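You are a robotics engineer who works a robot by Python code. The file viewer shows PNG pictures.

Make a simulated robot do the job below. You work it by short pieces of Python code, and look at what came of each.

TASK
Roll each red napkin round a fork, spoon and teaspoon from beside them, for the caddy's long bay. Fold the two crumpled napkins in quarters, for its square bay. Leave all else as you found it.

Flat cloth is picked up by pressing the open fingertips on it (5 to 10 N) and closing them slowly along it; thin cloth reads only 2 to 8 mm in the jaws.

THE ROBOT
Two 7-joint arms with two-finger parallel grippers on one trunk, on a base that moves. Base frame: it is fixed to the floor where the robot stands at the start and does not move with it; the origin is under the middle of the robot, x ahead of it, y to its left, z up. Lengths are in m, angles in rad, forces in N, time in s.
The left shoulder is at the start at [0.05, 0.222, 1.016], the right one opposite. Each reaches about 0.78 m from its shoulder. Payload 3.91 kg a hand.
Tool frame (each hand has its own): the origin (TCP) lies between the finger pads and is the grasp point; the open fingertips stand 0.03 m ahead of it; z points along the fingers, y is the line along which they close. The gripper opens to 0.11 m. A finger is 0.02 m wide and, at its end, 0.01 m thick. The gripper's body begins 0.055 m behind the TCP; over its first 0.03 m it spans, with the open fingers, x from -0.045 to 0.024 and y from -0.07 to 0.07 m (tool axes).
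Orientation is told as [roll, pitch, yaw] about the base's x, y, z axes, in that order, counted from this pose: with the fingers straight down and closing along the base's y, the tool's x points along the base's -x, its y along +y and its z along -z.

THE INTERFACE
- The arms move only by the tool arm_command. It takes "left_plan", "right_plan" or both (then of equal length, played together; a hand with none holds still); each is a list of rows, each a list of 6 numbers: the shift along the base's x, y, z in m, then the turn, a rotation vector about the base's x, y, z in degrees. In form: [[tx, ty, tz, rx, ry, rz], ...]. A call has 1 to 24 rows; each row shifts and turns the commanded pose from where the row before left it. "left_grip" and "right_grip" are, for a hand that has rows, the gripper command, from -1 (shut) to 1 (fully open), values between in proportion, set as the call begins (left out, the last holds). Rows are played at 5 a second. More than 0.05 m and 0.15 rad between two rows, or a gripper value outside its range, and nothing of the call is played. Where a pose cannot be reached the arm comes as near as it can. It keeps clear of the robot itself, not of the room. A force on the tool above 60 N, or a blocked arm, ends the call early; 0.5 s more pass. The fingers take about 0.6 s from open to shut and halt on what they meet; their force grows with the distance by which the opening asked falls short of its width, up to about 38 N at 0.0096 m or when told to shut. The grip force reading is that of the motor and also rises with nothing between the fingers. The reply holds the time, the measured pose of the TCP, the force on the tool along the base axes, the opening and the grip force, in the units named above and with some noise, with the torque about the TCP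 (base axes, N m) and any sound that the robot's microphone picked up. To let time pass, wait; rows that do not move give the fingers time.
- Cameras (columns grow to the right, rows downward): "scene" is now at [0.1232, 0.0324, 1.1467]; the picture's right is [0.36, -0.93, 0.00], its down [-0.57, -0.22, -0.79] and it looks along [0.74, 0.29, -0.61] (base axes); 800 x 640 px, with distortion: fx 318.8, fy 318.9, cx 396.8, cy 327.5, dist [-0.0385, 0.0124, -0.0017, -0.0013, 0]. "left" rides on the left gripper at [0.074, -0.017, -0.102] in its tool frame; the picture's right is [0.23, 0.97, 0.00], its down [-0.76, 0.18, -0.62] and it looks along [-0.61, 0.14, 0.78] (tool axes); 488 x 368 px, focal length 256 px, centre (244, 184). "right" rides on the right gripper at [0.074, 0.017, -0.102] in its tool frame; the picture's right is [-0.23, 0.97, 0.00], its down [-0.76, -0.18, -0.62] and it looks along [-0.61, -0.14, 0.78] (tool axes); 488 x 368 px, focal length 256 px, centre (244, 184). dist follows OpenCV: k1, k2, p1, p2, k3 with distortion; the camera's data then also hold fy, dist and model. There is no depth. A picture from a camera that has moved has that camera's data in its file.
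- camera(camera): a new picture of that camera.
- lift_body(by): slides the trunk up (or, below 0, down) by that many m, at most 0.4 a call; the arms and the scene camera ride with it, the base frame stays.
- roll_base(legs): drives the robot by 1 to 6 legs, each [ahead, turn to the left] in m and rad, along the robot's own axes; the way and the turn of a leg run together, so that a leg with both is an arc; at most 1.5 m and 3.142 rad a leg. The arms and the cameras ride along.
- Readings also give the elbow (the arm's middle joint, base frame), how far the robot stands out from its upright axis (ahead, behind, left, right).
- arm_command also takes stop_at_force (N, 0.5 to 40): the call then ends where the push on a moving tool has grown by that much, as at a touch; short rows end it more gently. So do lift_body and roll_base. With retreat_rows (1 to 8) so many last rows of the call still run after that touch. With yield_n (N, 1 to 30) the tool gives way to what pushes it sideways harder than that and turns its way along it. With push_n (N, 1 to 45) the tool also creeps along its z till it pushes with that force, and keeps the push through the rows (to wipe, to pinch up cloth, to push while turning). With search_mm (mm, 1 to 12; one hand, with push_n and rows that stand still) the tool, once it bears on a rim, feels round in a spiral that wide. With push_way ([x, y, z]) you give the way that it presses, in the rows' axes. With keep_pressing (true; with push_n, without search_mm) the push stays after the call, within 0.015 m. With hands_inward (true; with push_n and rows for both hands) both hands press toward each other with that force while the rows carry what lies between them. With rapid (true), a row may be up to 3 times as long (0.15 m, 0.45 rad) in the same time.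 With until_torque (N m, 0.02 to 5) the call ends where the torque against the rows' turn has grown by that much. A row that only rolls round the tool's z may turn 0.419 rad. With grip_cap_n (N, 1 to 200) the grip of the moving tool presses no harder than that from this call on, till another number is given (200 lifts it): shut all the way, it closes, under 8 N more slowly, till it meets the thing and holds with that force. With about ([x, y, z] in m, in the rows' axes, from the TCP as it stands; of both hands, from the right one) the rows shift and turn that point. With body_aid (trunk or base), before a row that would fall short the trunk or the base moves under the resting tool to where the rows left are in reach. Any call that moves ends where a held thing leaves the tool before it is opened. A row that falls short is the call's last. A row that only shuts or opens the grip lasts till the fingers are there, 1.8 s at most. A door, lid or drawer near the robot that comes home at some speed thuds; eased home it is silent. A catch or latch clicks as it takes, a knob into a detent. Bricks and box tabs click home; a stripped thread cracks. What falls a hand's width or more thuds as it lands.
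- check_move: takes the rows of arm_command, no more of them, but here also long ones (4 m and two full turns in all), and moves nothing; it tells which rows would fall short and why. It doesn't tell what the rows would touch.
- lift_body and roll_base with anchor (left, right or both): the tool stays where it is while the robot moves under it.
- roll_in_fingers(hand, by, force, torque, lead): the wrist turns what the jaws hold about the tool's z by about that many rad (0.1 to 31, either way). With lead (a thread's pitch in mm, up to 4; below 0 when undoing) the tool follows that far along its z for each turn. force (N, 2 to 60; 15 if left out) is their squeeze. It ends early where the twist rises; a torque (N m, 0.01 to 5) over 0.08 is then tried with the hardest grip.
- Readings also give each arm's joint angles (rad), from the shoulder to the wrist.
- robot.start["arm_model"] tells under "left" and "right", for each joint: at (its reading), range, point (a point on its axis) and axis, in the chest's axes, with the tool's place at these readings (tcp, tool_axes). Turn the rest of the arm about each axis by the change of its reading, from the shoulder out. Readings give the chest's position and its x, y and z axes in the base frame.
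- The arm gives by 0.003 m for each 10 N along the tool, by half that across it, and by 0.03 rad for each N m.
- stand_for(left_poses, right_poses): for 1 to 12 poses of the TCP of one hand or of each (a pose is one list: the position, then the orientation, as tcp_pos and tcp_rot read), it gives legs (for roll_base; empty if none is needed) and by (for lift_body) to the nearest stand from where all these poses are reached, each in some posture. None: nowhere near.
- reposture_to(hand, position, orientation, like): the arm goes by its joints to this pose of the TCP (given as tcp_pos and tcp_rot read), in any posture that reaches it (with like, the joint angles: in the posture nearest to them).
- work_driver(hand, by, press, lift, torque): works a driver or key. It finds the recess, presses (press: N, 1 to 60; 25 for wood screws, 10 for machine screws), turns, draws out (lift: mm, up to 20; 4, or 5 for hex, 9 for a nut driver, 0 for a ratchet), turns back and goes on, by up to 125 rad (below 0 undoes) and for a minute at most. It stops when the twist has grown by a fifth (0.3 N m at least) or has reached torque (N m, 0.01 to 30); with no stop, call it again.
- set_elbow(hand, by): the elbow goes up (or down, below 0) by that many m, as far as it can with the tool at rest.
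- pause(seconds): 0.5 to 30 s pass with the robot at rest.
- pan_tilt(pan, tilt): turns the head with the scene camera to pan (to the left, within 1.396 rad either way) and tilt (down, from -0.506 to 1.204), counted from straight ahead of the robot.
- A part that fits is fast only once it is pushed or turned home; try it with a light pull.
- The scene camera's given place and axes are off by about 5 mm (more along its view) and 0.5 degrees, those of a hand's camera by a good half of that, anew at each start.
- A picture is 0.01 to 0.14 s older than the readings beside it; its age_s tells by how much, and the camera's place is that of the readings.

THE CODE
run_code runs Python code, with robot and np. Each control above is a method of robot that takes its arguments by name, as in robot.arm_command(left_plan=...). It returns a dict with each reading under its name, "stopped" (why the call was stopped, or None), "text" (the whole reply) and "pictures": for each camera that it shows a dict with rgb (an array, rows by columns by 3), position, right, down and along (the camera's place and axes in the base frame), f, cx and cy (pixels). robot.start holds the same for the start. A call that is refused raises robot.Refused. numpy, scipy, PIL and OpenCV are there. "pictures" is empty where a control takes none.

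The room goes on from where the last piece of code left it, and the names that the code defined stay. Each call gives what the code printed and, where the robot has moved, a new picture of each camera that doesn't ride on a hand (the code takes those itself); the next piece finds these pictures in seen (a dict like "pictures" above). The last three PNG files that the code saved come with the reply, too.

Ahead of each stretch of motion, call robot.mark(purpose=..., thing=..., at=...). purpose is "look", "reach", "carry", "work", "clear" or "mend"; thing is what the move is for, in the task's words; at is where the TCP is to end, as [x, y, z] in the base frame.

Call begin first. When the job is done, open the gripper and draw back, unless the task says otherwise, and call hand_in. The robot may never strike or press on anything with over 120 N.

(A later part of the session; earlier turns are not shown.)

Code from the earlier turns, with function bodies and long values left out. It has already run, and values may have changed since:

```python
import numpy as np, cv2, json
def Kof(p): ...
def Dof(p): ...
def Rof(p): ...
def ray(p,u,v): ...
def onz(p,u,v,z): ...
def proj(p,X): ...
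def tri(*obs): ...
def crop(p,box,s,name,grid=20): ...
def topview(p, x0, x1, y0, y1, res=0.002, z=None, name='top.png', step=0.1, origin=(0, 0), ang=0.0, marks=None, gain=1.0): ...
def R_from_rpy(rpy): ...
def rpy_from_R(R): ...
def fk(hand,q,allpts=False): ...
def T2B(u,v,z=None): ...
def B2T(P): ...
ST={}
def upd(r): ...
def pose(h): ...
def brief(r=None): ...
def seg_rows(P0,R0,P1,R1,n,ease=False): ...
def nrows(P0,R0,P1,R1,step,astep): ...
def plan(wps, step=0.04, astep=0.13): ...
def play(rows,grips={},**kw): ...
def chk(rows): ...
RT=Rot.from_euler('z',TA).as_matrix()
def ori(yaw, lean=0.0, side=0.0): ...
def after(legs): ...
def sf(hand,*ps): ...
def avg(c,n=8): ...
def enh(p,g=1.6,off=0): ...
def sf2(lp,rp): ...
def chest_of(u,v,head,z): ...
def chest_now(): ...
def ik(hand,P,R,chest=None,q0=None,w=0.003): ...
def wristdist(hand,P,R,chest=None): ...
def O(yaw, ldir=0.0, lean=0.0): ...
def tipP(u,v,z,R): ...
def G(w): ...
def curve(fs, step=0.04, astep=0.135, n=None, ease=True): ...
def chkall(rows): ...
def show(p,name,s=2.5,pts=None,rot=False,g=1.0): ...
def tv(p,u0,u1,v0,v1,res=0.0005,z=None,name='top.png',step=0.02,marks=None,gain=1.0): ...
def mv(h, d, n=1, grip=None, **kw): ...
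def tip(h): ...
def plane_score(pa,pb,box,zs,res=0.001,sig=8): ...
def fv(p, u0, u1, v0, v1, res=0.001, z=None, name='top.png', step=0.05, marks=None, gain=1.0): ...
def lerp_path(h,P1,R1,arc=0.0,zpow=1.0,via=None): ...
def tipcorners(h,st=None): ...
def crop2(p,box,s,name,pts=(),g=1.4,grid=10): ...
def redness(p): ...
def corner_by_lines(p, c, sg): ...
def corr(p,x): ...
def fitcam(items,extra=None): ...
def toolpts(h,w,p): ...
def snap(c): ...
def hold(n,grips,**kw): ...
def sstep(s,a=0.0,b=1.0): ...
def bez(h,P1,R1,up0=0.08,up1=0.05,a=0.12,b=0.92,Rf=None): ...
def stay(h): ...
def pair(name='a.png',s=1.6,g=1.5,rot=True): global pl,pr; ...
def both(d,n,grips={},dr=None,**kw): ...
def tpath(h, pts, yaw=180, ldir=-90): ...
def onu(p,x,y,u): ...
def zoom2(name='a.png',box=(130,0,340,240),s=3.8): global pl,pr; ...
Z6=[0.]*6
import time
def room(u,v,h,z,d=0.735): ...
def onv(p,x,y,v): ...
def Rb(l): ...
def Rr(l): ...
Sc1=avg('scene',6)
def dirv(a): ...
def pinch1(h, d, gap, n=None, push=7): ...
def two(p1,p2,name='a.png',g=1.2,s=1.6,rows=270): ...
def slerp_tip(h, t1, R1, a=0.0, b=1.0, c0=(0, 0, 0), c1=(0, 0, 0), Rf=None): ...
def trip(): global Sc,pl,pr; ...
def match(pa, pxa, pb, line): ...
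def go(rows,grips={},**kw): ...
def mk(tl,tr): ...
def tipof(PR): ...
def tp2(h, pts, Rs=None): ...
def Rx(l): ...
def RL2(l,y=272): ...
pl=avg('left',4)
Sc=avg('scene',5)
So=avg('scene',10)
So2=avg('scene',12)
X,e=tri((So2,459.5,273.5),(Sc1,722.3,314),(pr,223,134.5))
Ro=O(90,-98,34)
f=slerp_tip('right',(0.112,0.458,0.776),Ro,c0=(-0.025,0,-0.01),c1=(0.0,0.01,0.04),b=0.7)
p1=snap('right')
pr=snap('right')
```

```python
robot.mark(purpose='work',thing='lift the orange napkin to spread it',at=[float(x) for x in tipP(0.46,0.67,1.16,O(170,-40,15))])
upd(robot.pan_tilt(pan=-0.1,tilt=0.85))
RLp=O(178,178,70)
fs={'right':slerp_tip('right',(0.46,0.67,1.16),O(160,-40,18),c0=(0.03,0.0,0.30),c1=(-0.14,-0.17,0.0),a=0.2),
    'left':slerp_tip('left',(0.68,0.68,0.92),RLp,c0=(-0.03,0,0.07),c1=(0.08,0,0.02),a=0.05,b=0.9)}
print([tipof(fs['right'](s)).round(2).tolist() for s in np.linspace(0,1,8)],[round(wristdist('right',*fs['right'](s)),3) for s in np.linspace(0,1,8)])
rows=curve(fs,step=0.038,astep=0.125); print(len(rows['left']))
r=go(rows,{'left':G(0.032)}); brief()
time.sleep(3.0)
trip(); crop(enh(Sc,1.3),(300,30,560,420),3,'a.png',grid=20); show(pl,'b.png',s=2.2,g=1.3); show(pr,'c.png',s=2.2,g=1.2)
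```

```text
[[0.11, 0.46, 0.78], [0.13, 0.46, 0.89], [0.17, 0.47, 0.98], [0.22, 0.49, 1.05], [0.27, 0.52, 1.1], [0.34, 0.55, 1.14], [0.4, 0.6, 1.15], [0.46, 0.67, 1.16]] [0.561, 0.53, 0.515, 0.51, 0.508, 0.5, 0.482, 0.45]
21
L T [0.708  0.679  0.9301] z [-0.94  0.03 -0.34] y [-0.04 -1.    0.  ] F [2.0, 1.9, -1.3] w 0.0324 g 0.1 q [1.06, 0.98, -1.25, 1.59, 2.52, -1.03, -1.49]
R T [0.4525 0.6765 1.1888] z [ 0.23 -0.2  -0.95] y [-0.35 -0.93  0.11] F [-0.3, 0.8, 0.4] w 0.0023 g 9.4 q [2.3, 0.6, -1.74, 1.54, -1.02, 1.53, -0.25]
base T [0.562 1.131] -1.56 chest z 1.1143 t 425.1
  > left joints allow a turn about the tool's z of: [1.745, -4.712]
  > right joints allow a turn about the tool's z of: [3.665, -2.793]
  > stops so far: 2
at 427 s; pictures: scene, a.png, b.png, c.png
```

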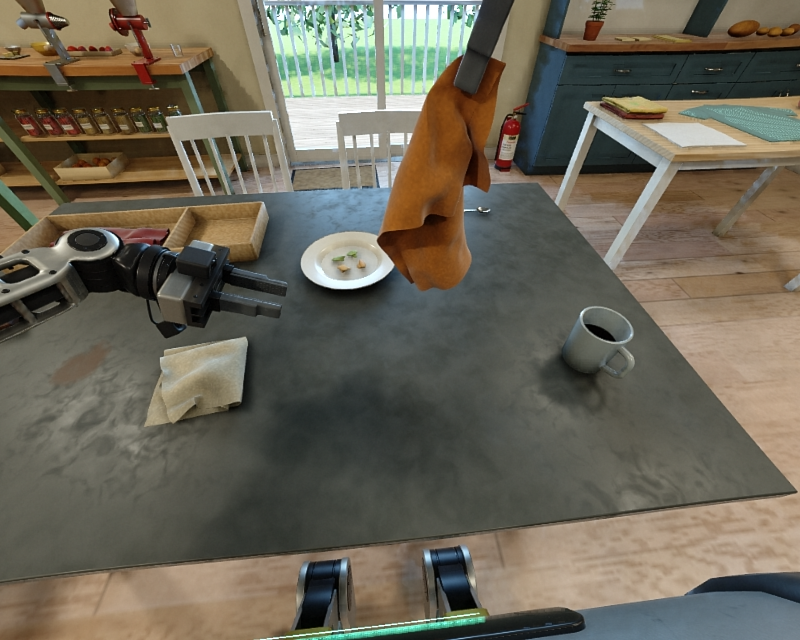

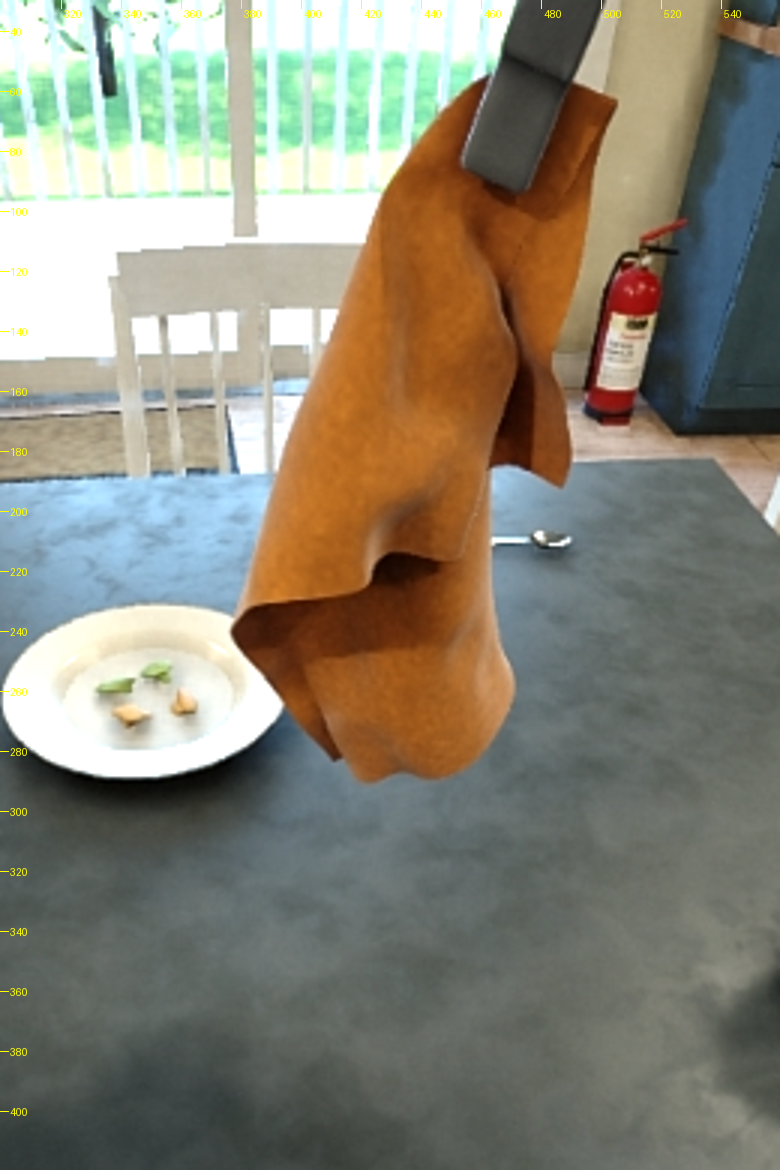

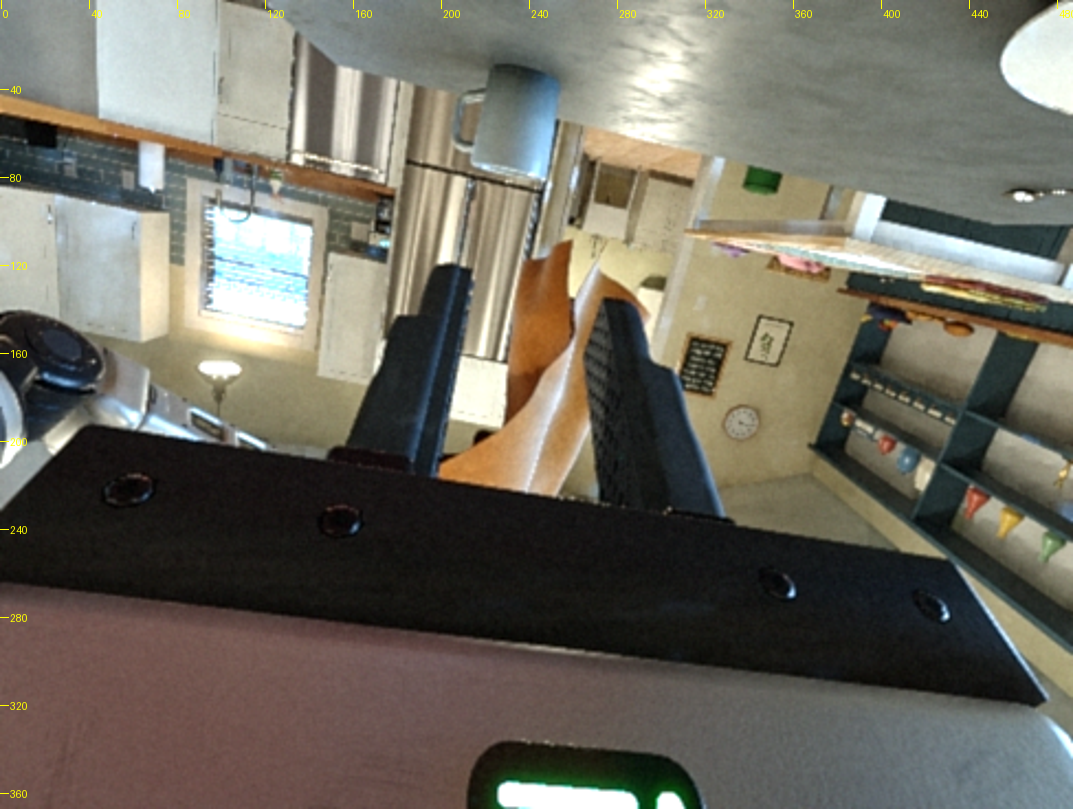

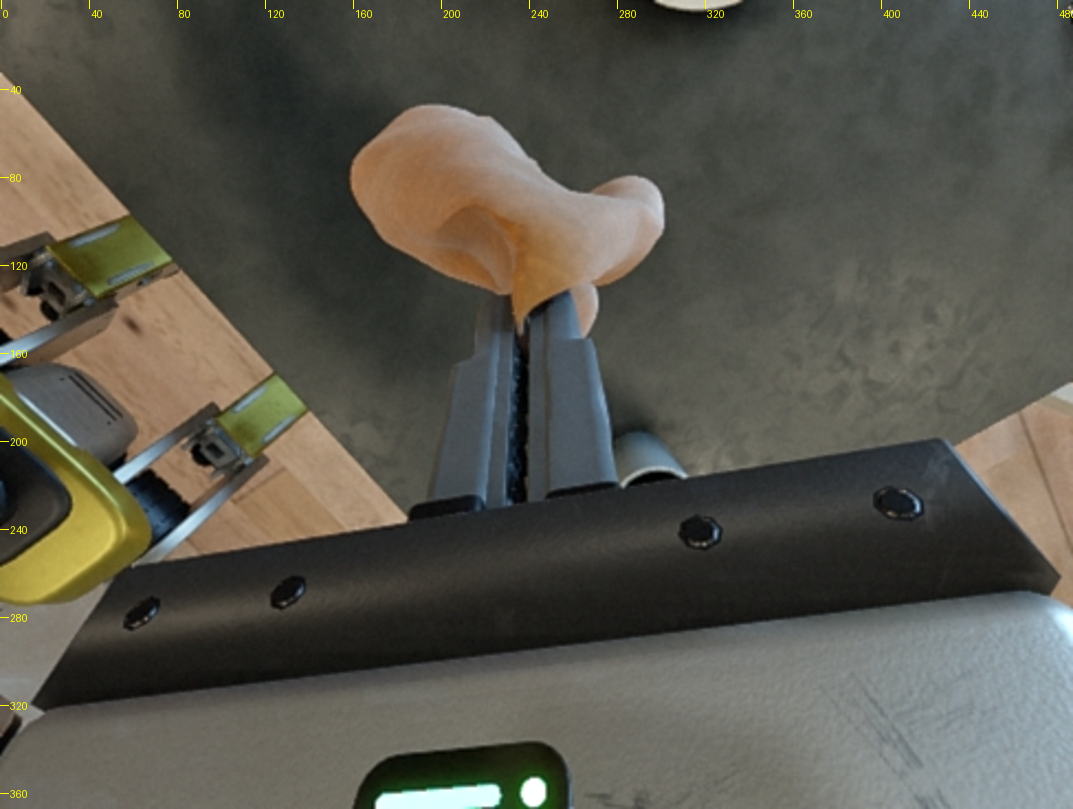

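```python
Sc=avg('scene',8); pl=avg('left',6)
crop(enh(Sc,1.5),(365,150,505,305),8,'a.png',grid=10); crop(enh(pl,1.2),(190,95,310,235),8,'b.png',grid=10)
for a,b in [((411,283),(271,118)),((421,290),(259,109)),((421,290),(271,118)),((411,283),(259,109)),((445,289),(239,119))]:
    X,e=tri((Sc,*a),(pl,*b)); print(a,b,B2T(X).round(3),e)
```

```text
(411, 283) (271, 118) [0.495 0.636 0.906] [0.0039, 0.0039]
(421, 290) (259, 109) [0.48 0.65 0.9 ] [0.0016, 0.0016]
(421, 290) (271, 118) [0.481 0.639 0.902] [0.0107, 0.0107]
(411, 283) (259, 109) [0.495 0.648 0.905] [0.0047, 0.0047]
(445, 289) (239, 119) [0.449 0.672 0.92 ] [0.0018, 0.0018]
at 427 s; pictures: a.png, b.png
```

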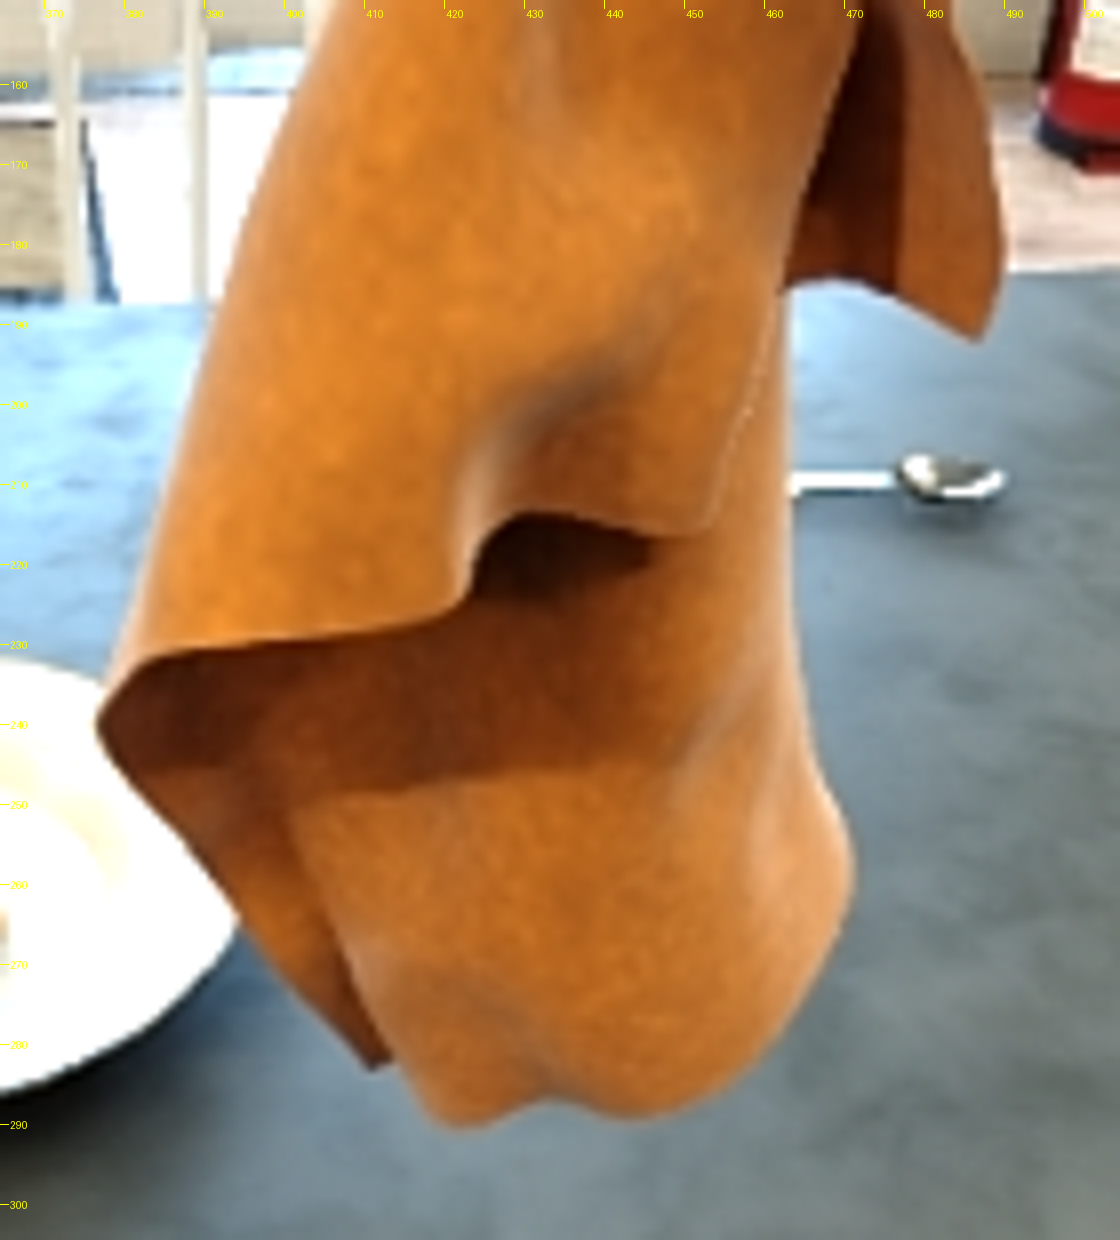

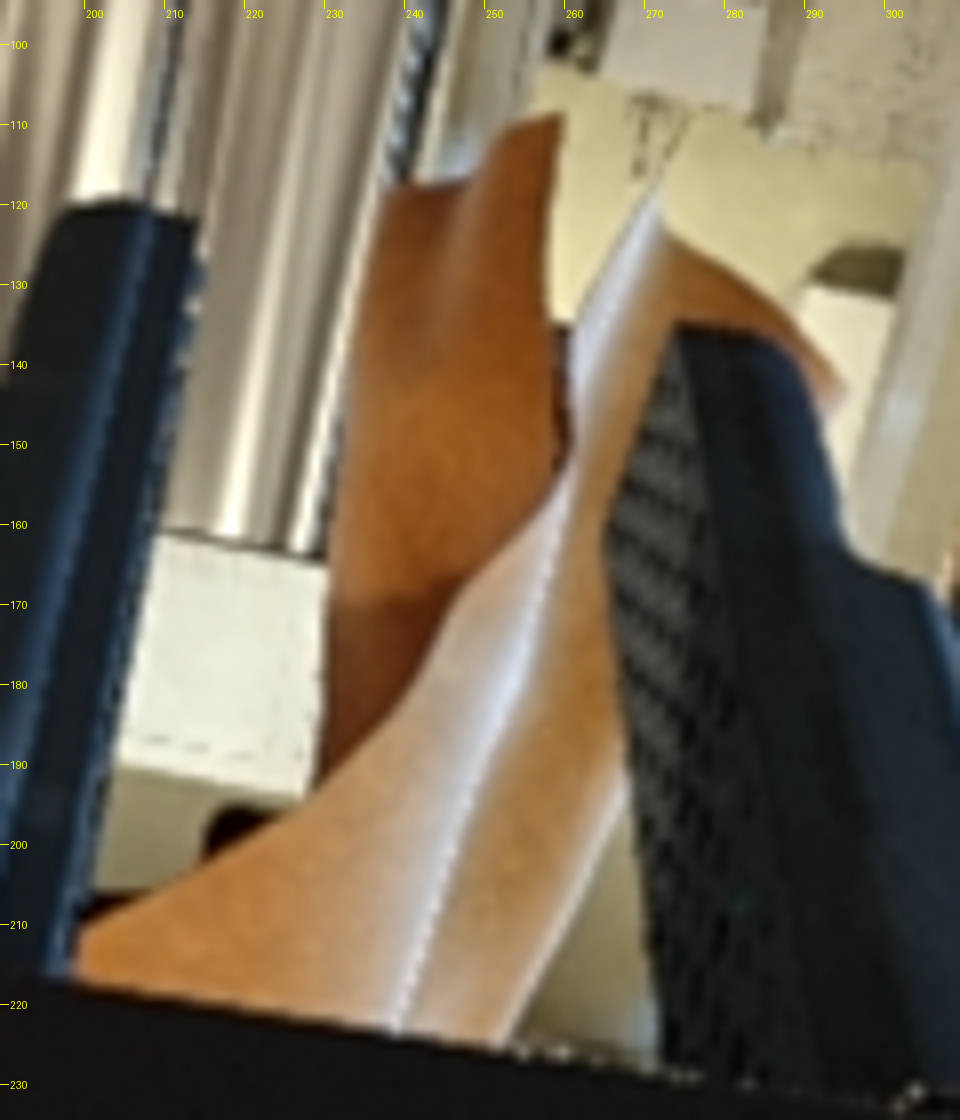

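```python
E1=[(271.5,118),(266,128),(261,138),(260.5,151),(255,160),(246,170),(240,181),(228,194),(215,202),(200,211)]
for px in [(411,283),(406,278),(401,273),(396,267),(390,258),(383,248),(377,240)]: print('E1',px,match(Sc,px,pl,E1))
L2=[(259.5,109),(258,125),(258,140),(259,155),(255,175)]
for px in [(420,290),(414,282),(409,272),(405,262),(401,251)]: print('lobe2 edge',px,match(Sc,px,pl,L2))
for px in [(280,129),(288,137),(295,143)]:
    o,d=ray(pl,*px); o=B2T(o); d=RT.T@d; print(px,[(o+d*(u-o[0])/d[0]).round(3).tolist() for u in (0.49,0.47,0.45)])
```

```text
E1 (411, 283) (array([0.494, 0.639, 0.903]), 6.5, array([268., 112.]))
E1 (406, 278) (array([0.502, 0.634, 0.91 ]), 0.1, array([271., 119.]))
E1 (401, 273) (array([0.51 , 0.64 , 0.925]), 0.0, array([265., 131.]))
E1 (396, 267) (array([0.518, 0.642, 0.939]), 0.1, array([261., 142.]))
E1 (390, 258) (array([0.526, 0.645, 0.956]), 0.1, array([256., 158.]))
E1 (383, 248) (array([0.536, 0.658, 0.983]), 0.1, array([241., 179.]))
E1 (377, 240) (array([0.544, 0.674, 1.006]), 0.1, array([224., 196.]))
lobe2 edge (420, 290) (array([0.482, 0.651, 0.899]), 2.6, array([258., 107.]))
lobe2 edge (414, 282) (array([0.491, 0.648, 0.913]), 0.0, array([259., 119.]))
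lobe2 edge (409, 272) (array([0.499, 0.646, 0.931]), 0.1, array([258., 133.]))
lobe2 edge (405, 262) (array([0.505, 0.642, 0.946]), 0.1, array([259., 147.]))
lobe2 edge (401, 251) (array([0.511, 0.64 , 0.964]), 0.1, array([258., 161.]))
(280, 129) [[0.49, 0.618, 0.92], [0.47, 0.613, 0.922], [0.45, 0.609, 0.923]]
(288, 137) [[0.49, 0.604, 0.928], [0.47, 0.6, 0.93], [0.45, 0.595, 0.932]]
(295, 143) [[0.49, 0.593, 0.934], [0.47, 0.588, 0.936], [0.45, 0.582, 0.939]]
at 427 s; pictures: none, as the robot has not moved
```

```python
az=206; RLg=O(az,az,80); zg=RT.T@RLg[:,2]; tg=np.array([0.4905,0.6265,0.917])
robot.mark(purpose='reach',thing='first corner of the orange napkin',at=[float(x) for x in tipP(*tg,RLg)])
f=slerp_tip('left',tg-zg*0.036,RLg,a=0,b=0.85,c0=(-0.04,0.0,0.0),c1=-zg*0.05)
r=go(curve({'left':f},step=0.022,astep=0.1),{'left':G(0.017)}); brief()
Sc=avg('scene',4); pl=avg('left',4)
crop(enh(Sc,1.5),(345,215,475,315),9,'a.png',grid=10); crop(enh(pl,1.4),(190,70,320,220),7,'b.png',grid=10)
for q in [(0.494,0.633,0.901),(0.507,0.638,0.92),(0.494,0.647,0.92)]: print(proj(pl,T2B(*q)).round(1),proj(Sc,T2B(*q)).round(1))
```

```text
L T [0.5486 0.6549 0.9292] z [-0.88 -0.44 -0.18] y [ 0.44 -0.9  -0.  ] F [3.9, 2.9, -3.0] w 0.0185 g 0.1 q [1.21, 0.72, -1.64, 1.86, 2.32, 0.07, -1.09]
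R T [0.4525 0.676  1.1885] z [ 0.23 -0.2  -0.95] y [-0.36 -0.93  0.11] F [-0.3, 1.5, -0.3] w 0.0023 g 9.6 q [2.3, 0.6, -1.74, 1.53, -1.01, 1.53, -0.25]
base T [0.562 1.131] -1.56 chest z 1.114 t 429.2
  > left joints allow a turn about the tool's z of: [2.793, -4.538]
  > stops so far: 2
[[237.1  93.5]] [[410.7 281.5]]
[[233.3 129. ]] [[402.9 274.4]]
[[212.  121.1]] [[412.2 277.9]]
at 429 s; pictures: scene, a.png, b.png
```

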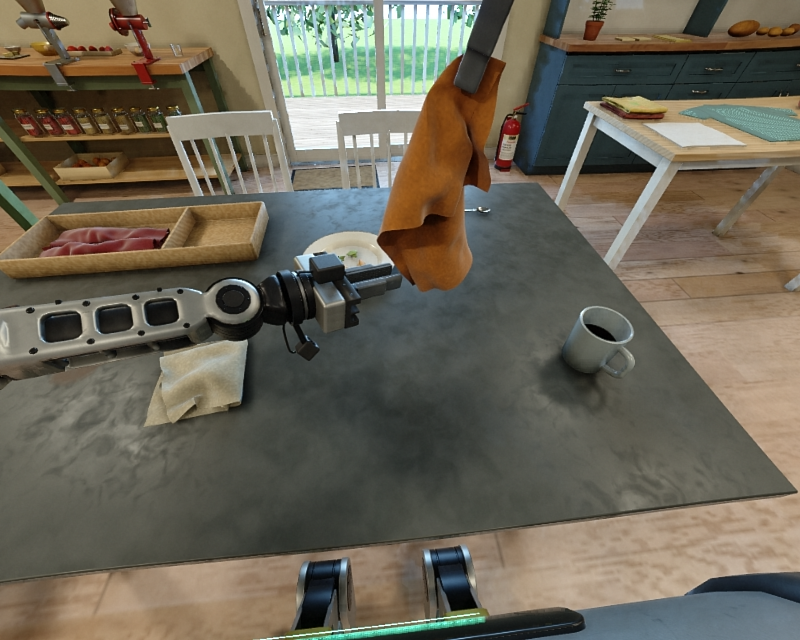

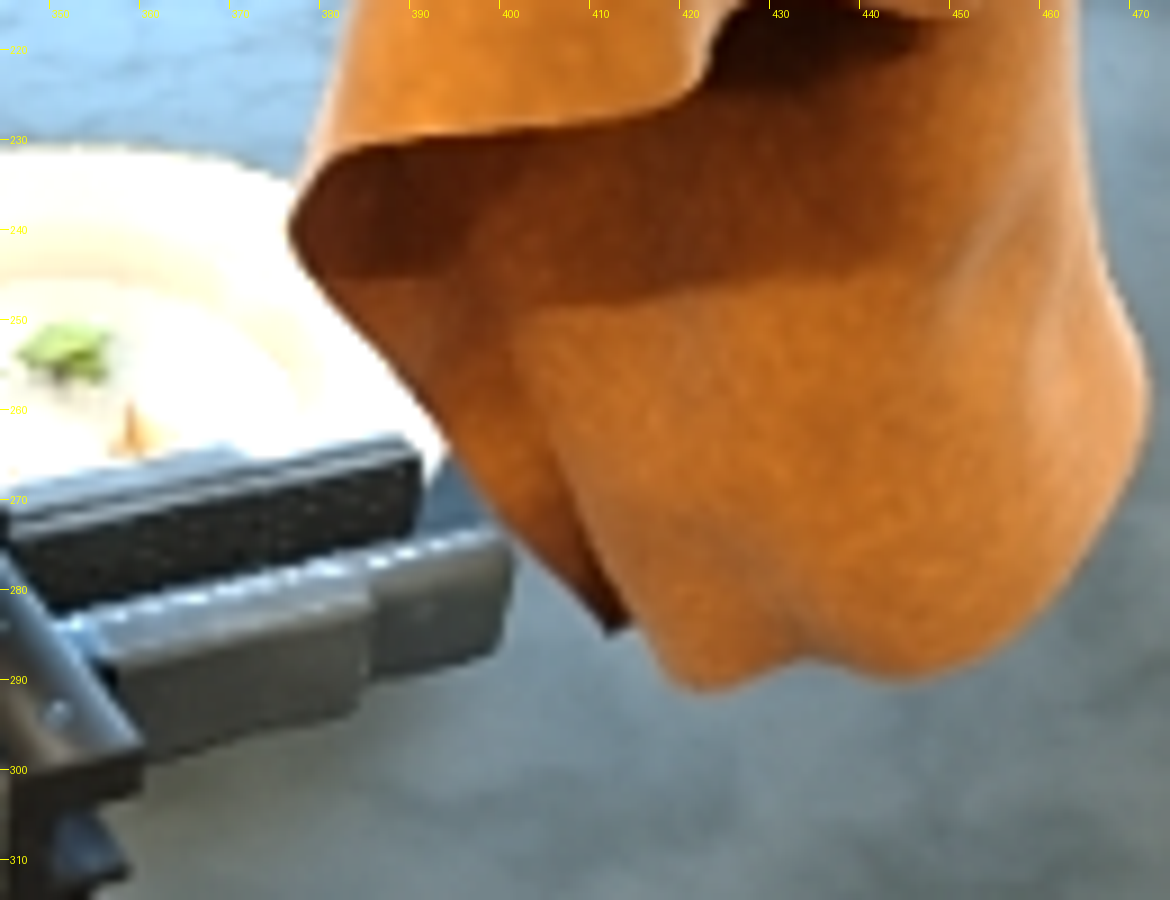

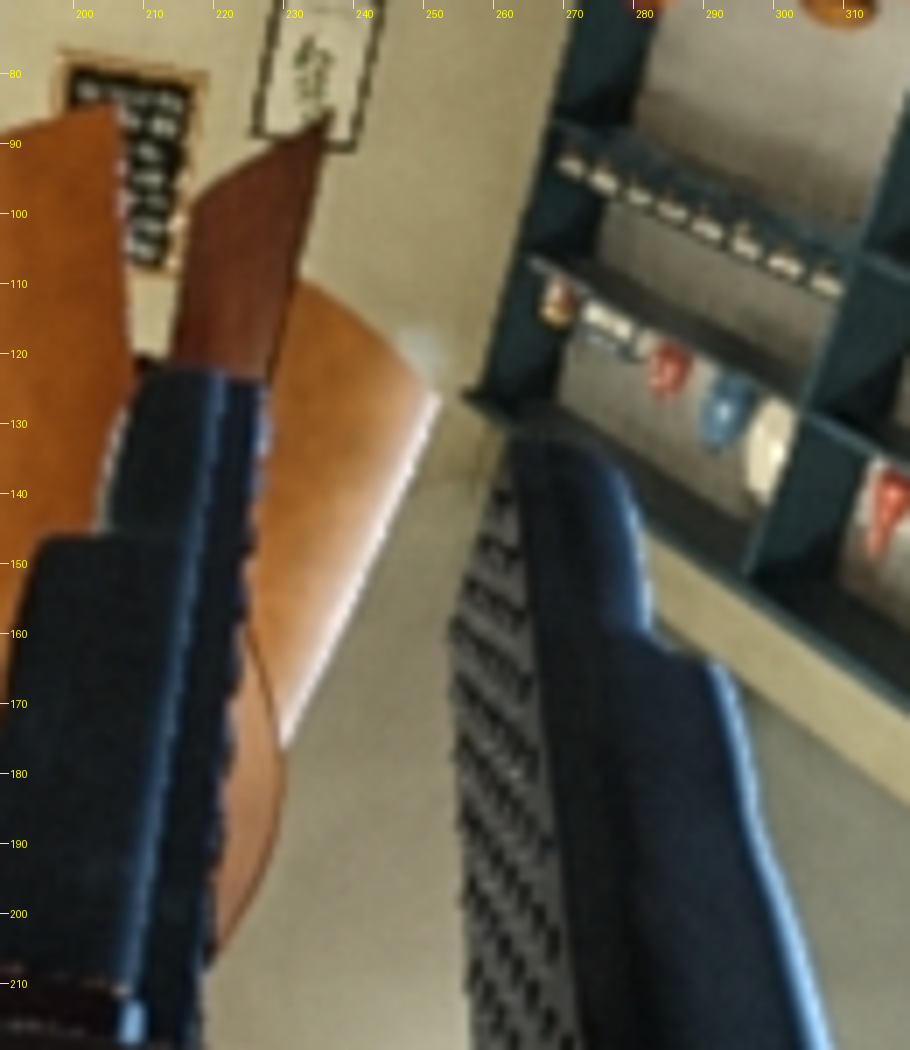

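```python
def inhand(h,q):
    P,R=pose(h); return (R.T@(T2B(*q)-(P+0.03*R[:,2]))).round(4)
X,e=tri((Sc,412,285.3),(pl,237,85)); c1=B2T(X); print('corner',c1.round(3),e,inhand('left',c1))
E1=[(237,85),(232,110),(227,128),(224,150),(227,165),(230,180)]
for px in [(407,279.5),(402,274),(398,269),(394,263.5)]:
    q,er,uv=match(Sc,px,pl,E1); print('E1',px,q,er,inhand('left',q))
for px in [(420,291),(415,283),(410,273),(406,263)]:
    q,er,uv=match(Sc,px,pl,[(206,84),(207,100),(208.5,120),(208,135),(207,160)]); print('lobe2',px,q,er,inhand('left',q))
E2old=[(274.5,110),(271.5,118),(273,124),(280,129),(288,137),(295,143)]
for px in [(227,91),(217,98),(215,112)]:
    o,d=ray(pl,*px); o=B2T(o); d=RT.T@d; print(px,[((o+d*(u-o[0])/d[0]).round(3).tolist(),inhand('left',o+d*(u-o[0])/d[0]).tolist()) for u in (0.48,0.465)])
```

```text
corner [0.492 0.634 0.895] [0.001, 0.001] [ 0.0227 -0.0065  0.0344]
E1 (407, 279.5) [0.501 0.638 0.91 ] 0.2 [ 0.0101 -0.006   0.0227]
E1 (402, 274) [0.509 0.643 0.925] 0.1 [-0.003  -0.0069  0.0109]
E1 (398, 269) [0.515 0.644 0.936] 0.0 [-0.0128 -0.0051  0.0032]
E1 (394, 263.5) [0.521 0.642 0.944] 0.2 [-0.0199 -0.0007 -0.0026]
lobe2 (420, 291) [0.482 0.652 0.898] 5.8 [ 0.02   -0.0269  0.0355]
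lobe2 (415, 283) [0.49  0.65  0.912] 0.1 [ 0.0073 -0.0216  0.0268]
lobe2 (410, 273) [0.498 0.65  0.932] 0.1 [-0.0111 -0.018   0.0163]
lobe2 (406, 263) [0.504 0.647 0.948] 8.1 [-0.0261 -0.0127  0.0095]
(227, 91) [([0.48, 0.633, 0.903], [0.0134, -0.0109, 0.0446]), ([0.465, 0.625, 0.905], [0.0079, -0.0107, 0.0608])]
(217, 98) [([0.48, 0.64, 0.908], [0.0086, -0.0167, 0.0409]), ([0.465, 0.632, 0.911], [0.0026, -0.017, 0.0567])]
(215, 112) [([0.48, 0.639, 0.918], [-0.0007, -0.0165, 0.0393]), ([0.465, 0.632, 0.922], [-0.0076, -0.0167, 0.055])]
at 429 s; pictures: none, as the robot has not moved
```

```python
P,R=pose('left'); t0=P+0.03*R[:,2]
pts=[B2T(t0+R@np.array(d)) for d in [(0.005,-0.0012,0.012),(0.006,-0.001,0.026),(0.006,0.001,0.038)]]
r=go(curve({'left':tp2('left',pts,[O(a,a,80) for a in (204,201,199)])},step=0.009)); brief()
Sc=avg('scene',3); pl=avg('left',3)
crop(enh(Sc,1.5),(365,225,475,315),9,'a.png',grid=10); crop(enh(pl,1.6),(180,70,320,220),7,'b.png',grid=10)
```

```text
L T [0.5187 0.6349 0.9164] z [-0.93 -0.32 -0.17] y [ 0.32 -0.95 -0.  ] F [3.1, 2.2, -3.6] w 0.0185 g 0.1 q [1.04, 0.57, -1.4, 1.63, 2.35, -0.22, -1.26]
R T [0.4527 0.6763 1.1888] z [ 0.23 -0.2  -0.95] y [-0.35 -0.93  0.11] F [0.2, -1.3, -1.4] w 0.0023 g 9.3 q [2.3, 0.6, -1.74, 1.53, -1.01, 1.53, -0.25]
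base T [0.562 1.131] -1.56 chest z 1.1143 t 430.8
  > left joints allow a turn about the tool's z of: [2.094, -4.538]
  > stops so far: 2
at 431 s; pictures: scene, a.png, b.png
```

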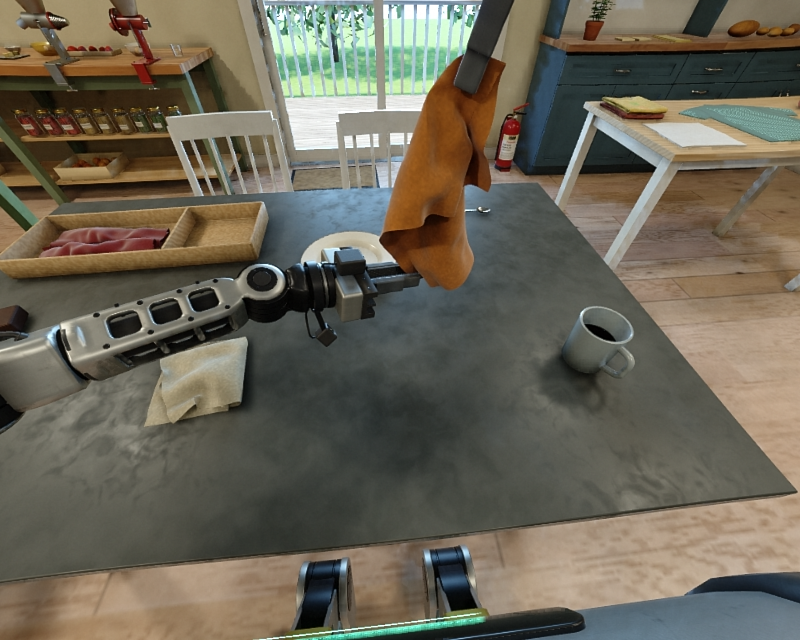

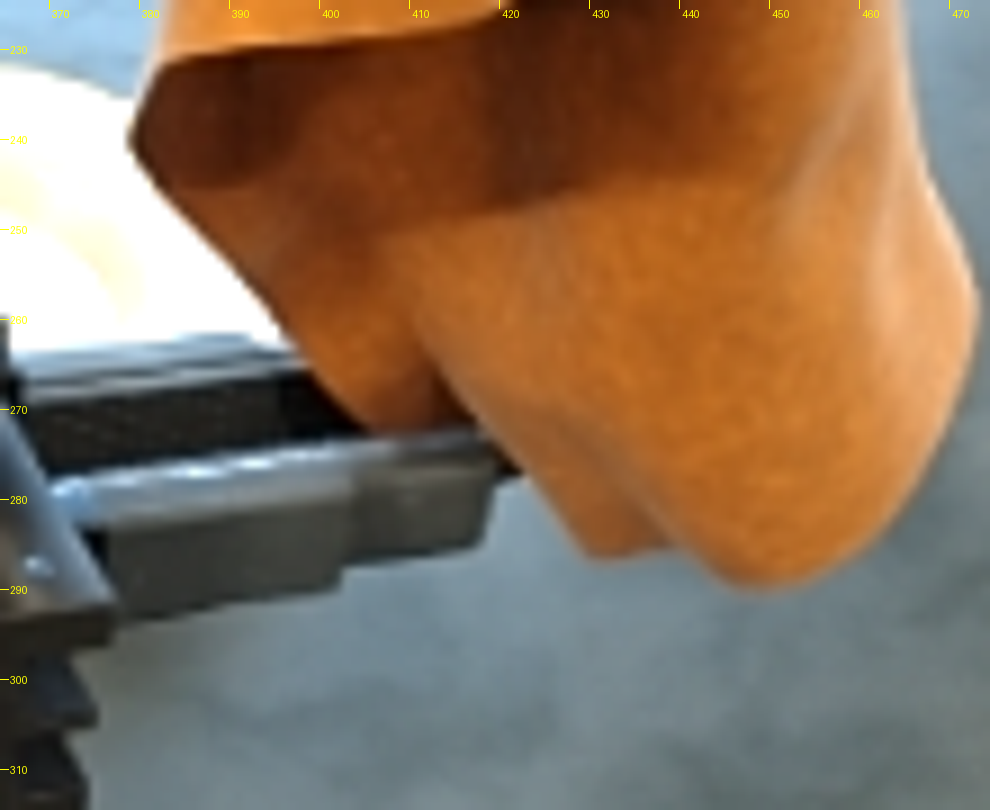

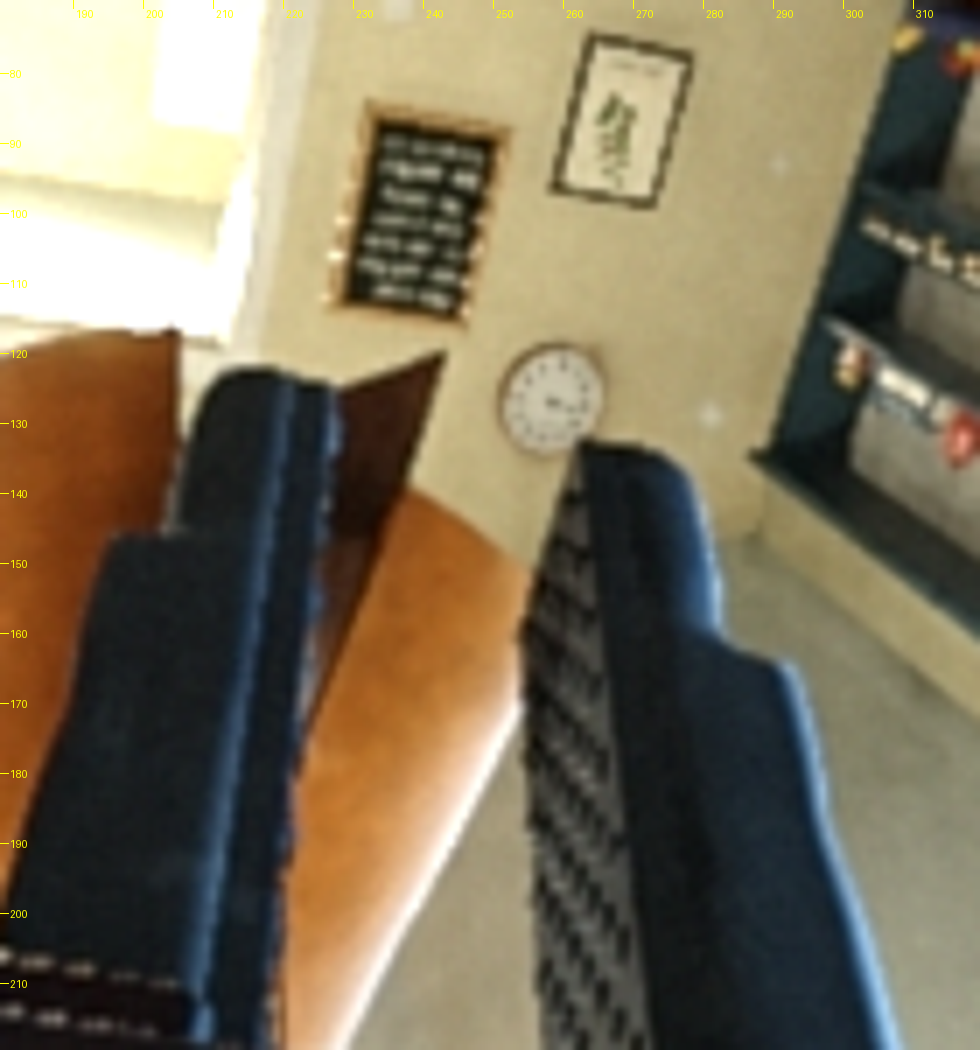

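```python
P,R=pose('left'); d=R@np.array([0.0,-0.001,0.005])
r=play({'left':[list(d)+[0,0,0],Z6,Z6]},{'left':-1},grip_cap_n=200); brief()
robot.mark(purpose='work',thing='hang the orange napkin by one corner',at=[float(x) for x in tipP(0.62,0.68,1.16,O(180,180,15))])
fs={'left':slerp_tip('left',(0.625,0.68,1.10),O(182,200,28),c0=(0.07,0.02,0.01),c1=(0.01,0.0,-0.08),a=0.1),
    'right':slerp_tip('right',(0.425,0.685,1.09),O(172,-15,32),c0=(-0.01,0,-0.01),c1=(0,0,0.02),a=0.2)}
print([round(float(np.linalg.norm(tipof(fs['left'](s))-tipof(fs['right'](s)))),3) for s in np.linspace(0,1,8)])
rows=curve(fs,step=0.03,astep=0.11); print(len(rows['left']))
r=go(rows); brief()
trip(); pair('a.png',g=1.2)
```

```text
L T [0.513  0.6341 0.9154] z [-0.93 -0.32 -0.17] y [ 0.32 -0.95 -0.  ] F [1.8, 2.7, -3.7] w 0.0017 g 38.6 q [1.05, 0.56, -1.41, 1.62, 2.35, -0.21, -1.25]
R T [0.4524 0.676  1.1884] z [ 0.23 -0.2  -0.95] y [-0.36 -0.93  0.11] F [-0.5, -1.6, -1.4] w 0.0023 g 9.5 q [2.3, 0.6, -1.74, 1.53, -1.01, 1.53, -0.25]
base T [0.562 1.131] -1.56 chest z 1.1143 t 431.9
  > left_mean force: [1.93, 2.41, -3.5]
  > right_mean force: [-0.51, -1.69, -1.33]
  > left joints allow a turn about the tool's z of: [2.094, -4.538]
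  > stops so far: 2
[0.255, 0.245, 0.23, 0.216, 0.206, 0.201, 0.201, 0.2]
11
L T [0.6383 0.6849 1.127 ] z [-0.44 -0.16 -0.89] y [ 0.06 -0.99  0.14] F [1.5, 1.2, -1.2] w 0.0017 g 38.5 q [2.27, 0.64, -1.9, 1.71, 2.25, -1.15, -0.58]
R T [0.4099 0.6888 1.1152] z [ 0.51 -0.14 -0.85] y [-0.15 -0.99  0.07] F [-1.7, -3.0, 0.6] w 0.0023 g 9.6 q [2.09, 0.95, -1.7, 1.78, -0.97, 1.29, -0.58]
base T [0.562 1.131] -1.56 chest z 1.1137 t 434.7
  > left joints allow a turn about the tool's z of: [2.618, -4.014]
  > right joints allow a turn about the tool's z of: [4.014, -2.443]
  > stops so far: 2
at 435 s; pictures: scene, a.png
```

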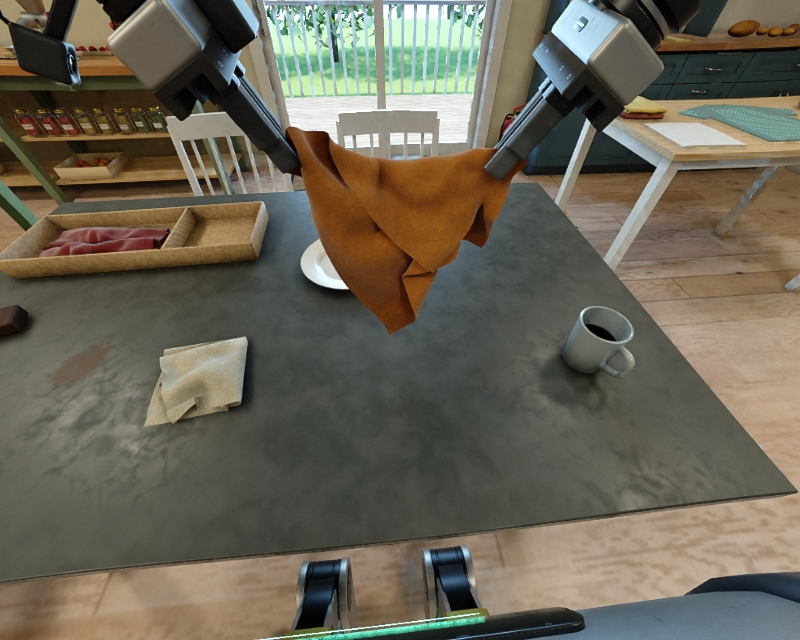

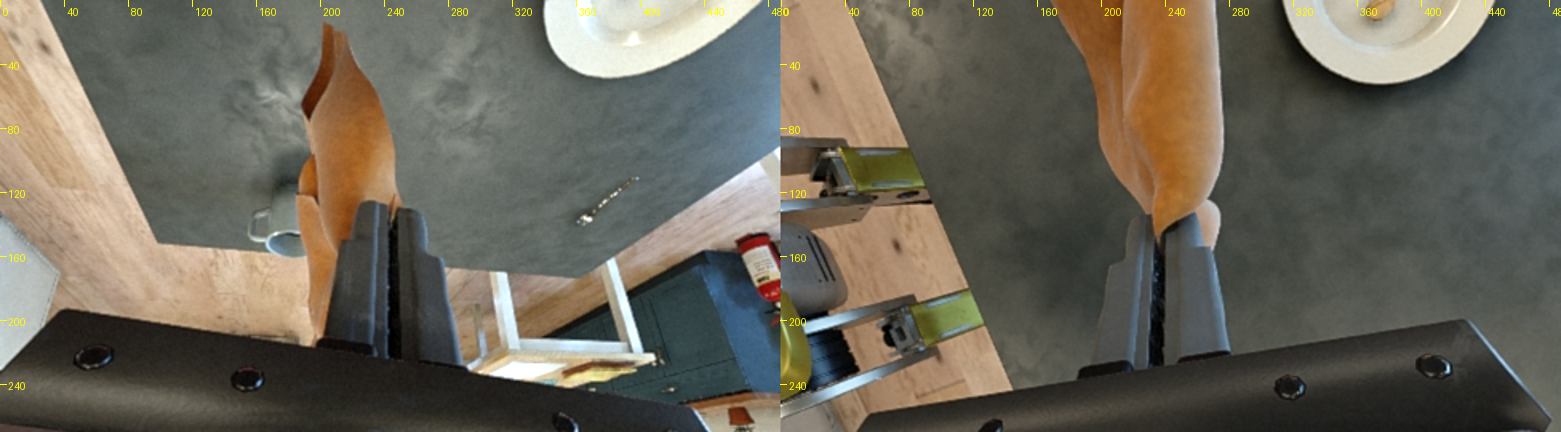

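```python
trip(); show(Sc,'s.png',1.6); two(pl,pr,'a.png',g=1.2,s=1.5,rows=368)
brief()
```

```text
L T [0.6383 0.6849 1.127 ] z [-0.44 -0.16 -0.89] y [ 0.06 -0.99  0.14] F [1.5, 1.2, -1.2] w 0.0017 g 38.5 q [2.27, 0.64, -1.9, 1.71, 2.25, -1.15, -0.58]
R T [0.4099 0.6888 1.1152] z [ 0.51 -0.14 -0.85] y [-0.15 -0.99  0.07] F [-1.7, -3.0, 0.6] w 0.0023 g 9.6 q [2.09, 0.95, -1.7, 1.78, -0.97, 1.29, -0.58]
base T [0.562 1.131] -1.56 chest z 1.1137 t 434.7
  > left joints allow a turn about the tool's z of: [2.618, -4.014]
  > right joints allow a turn about the tool's z of: [4.014, -2.443]
  > stops so far: 2
at 435 s; pictures: s.png, a.png
```

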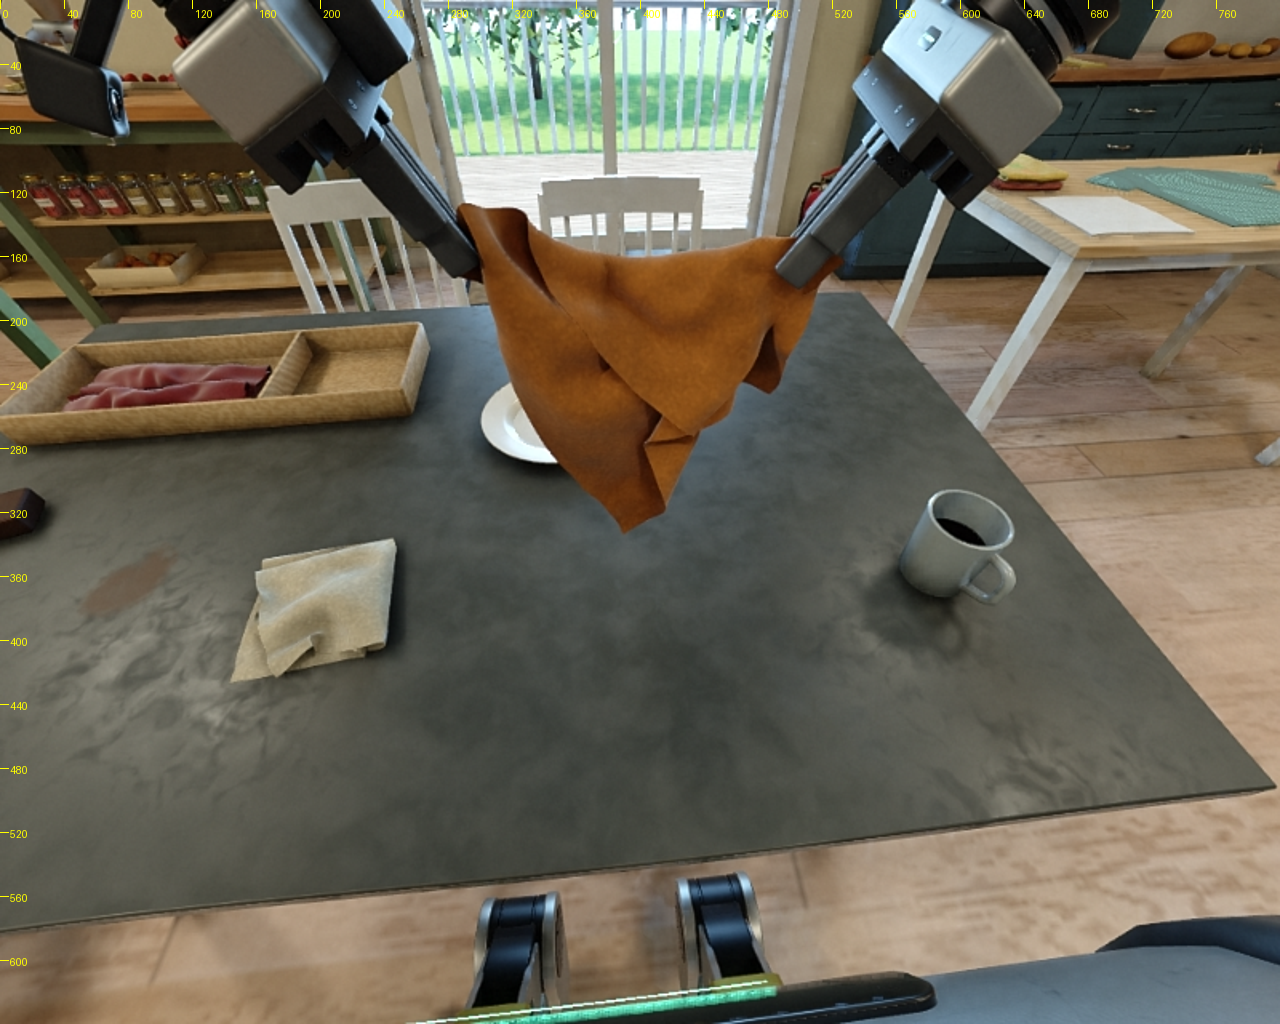

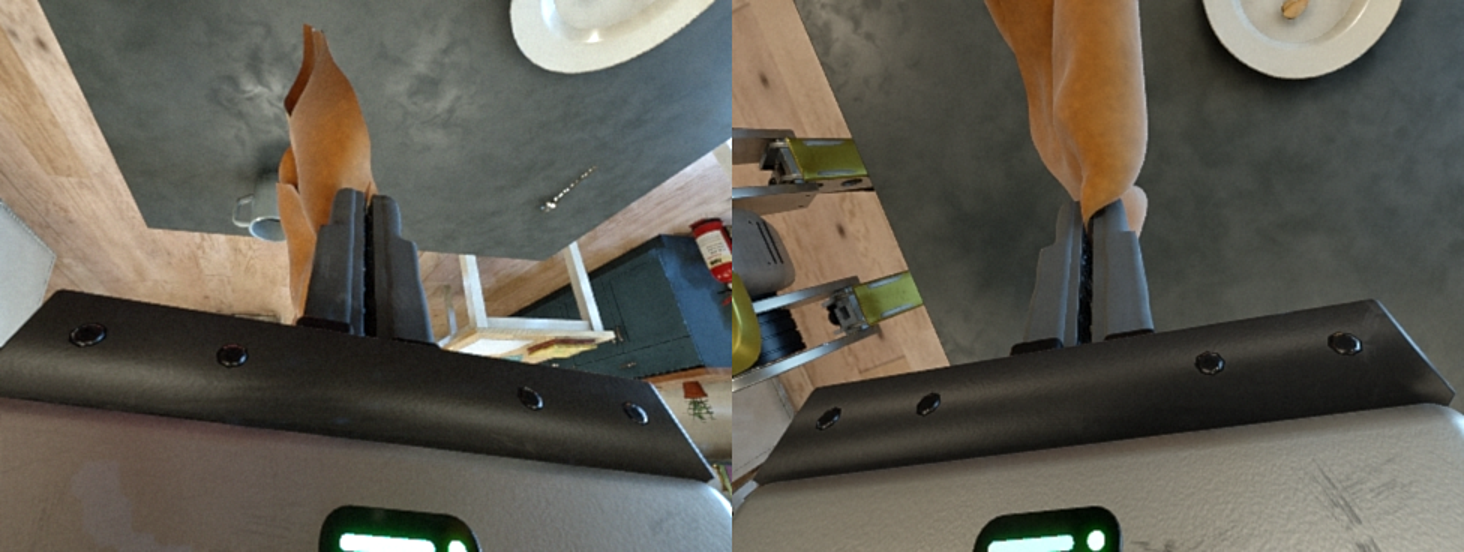

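```python
Sa=avg('scene',6); crop(enh(Sa,1.3),(230,80,580,360),3.6,'s.png')
print(tip('left'),tip('right'))
```

```text
[0.62521502 0.68014383 1.10043108] [0.42524452 0.68472539 1.08975104]
at 435 s; pictures: s.png
```

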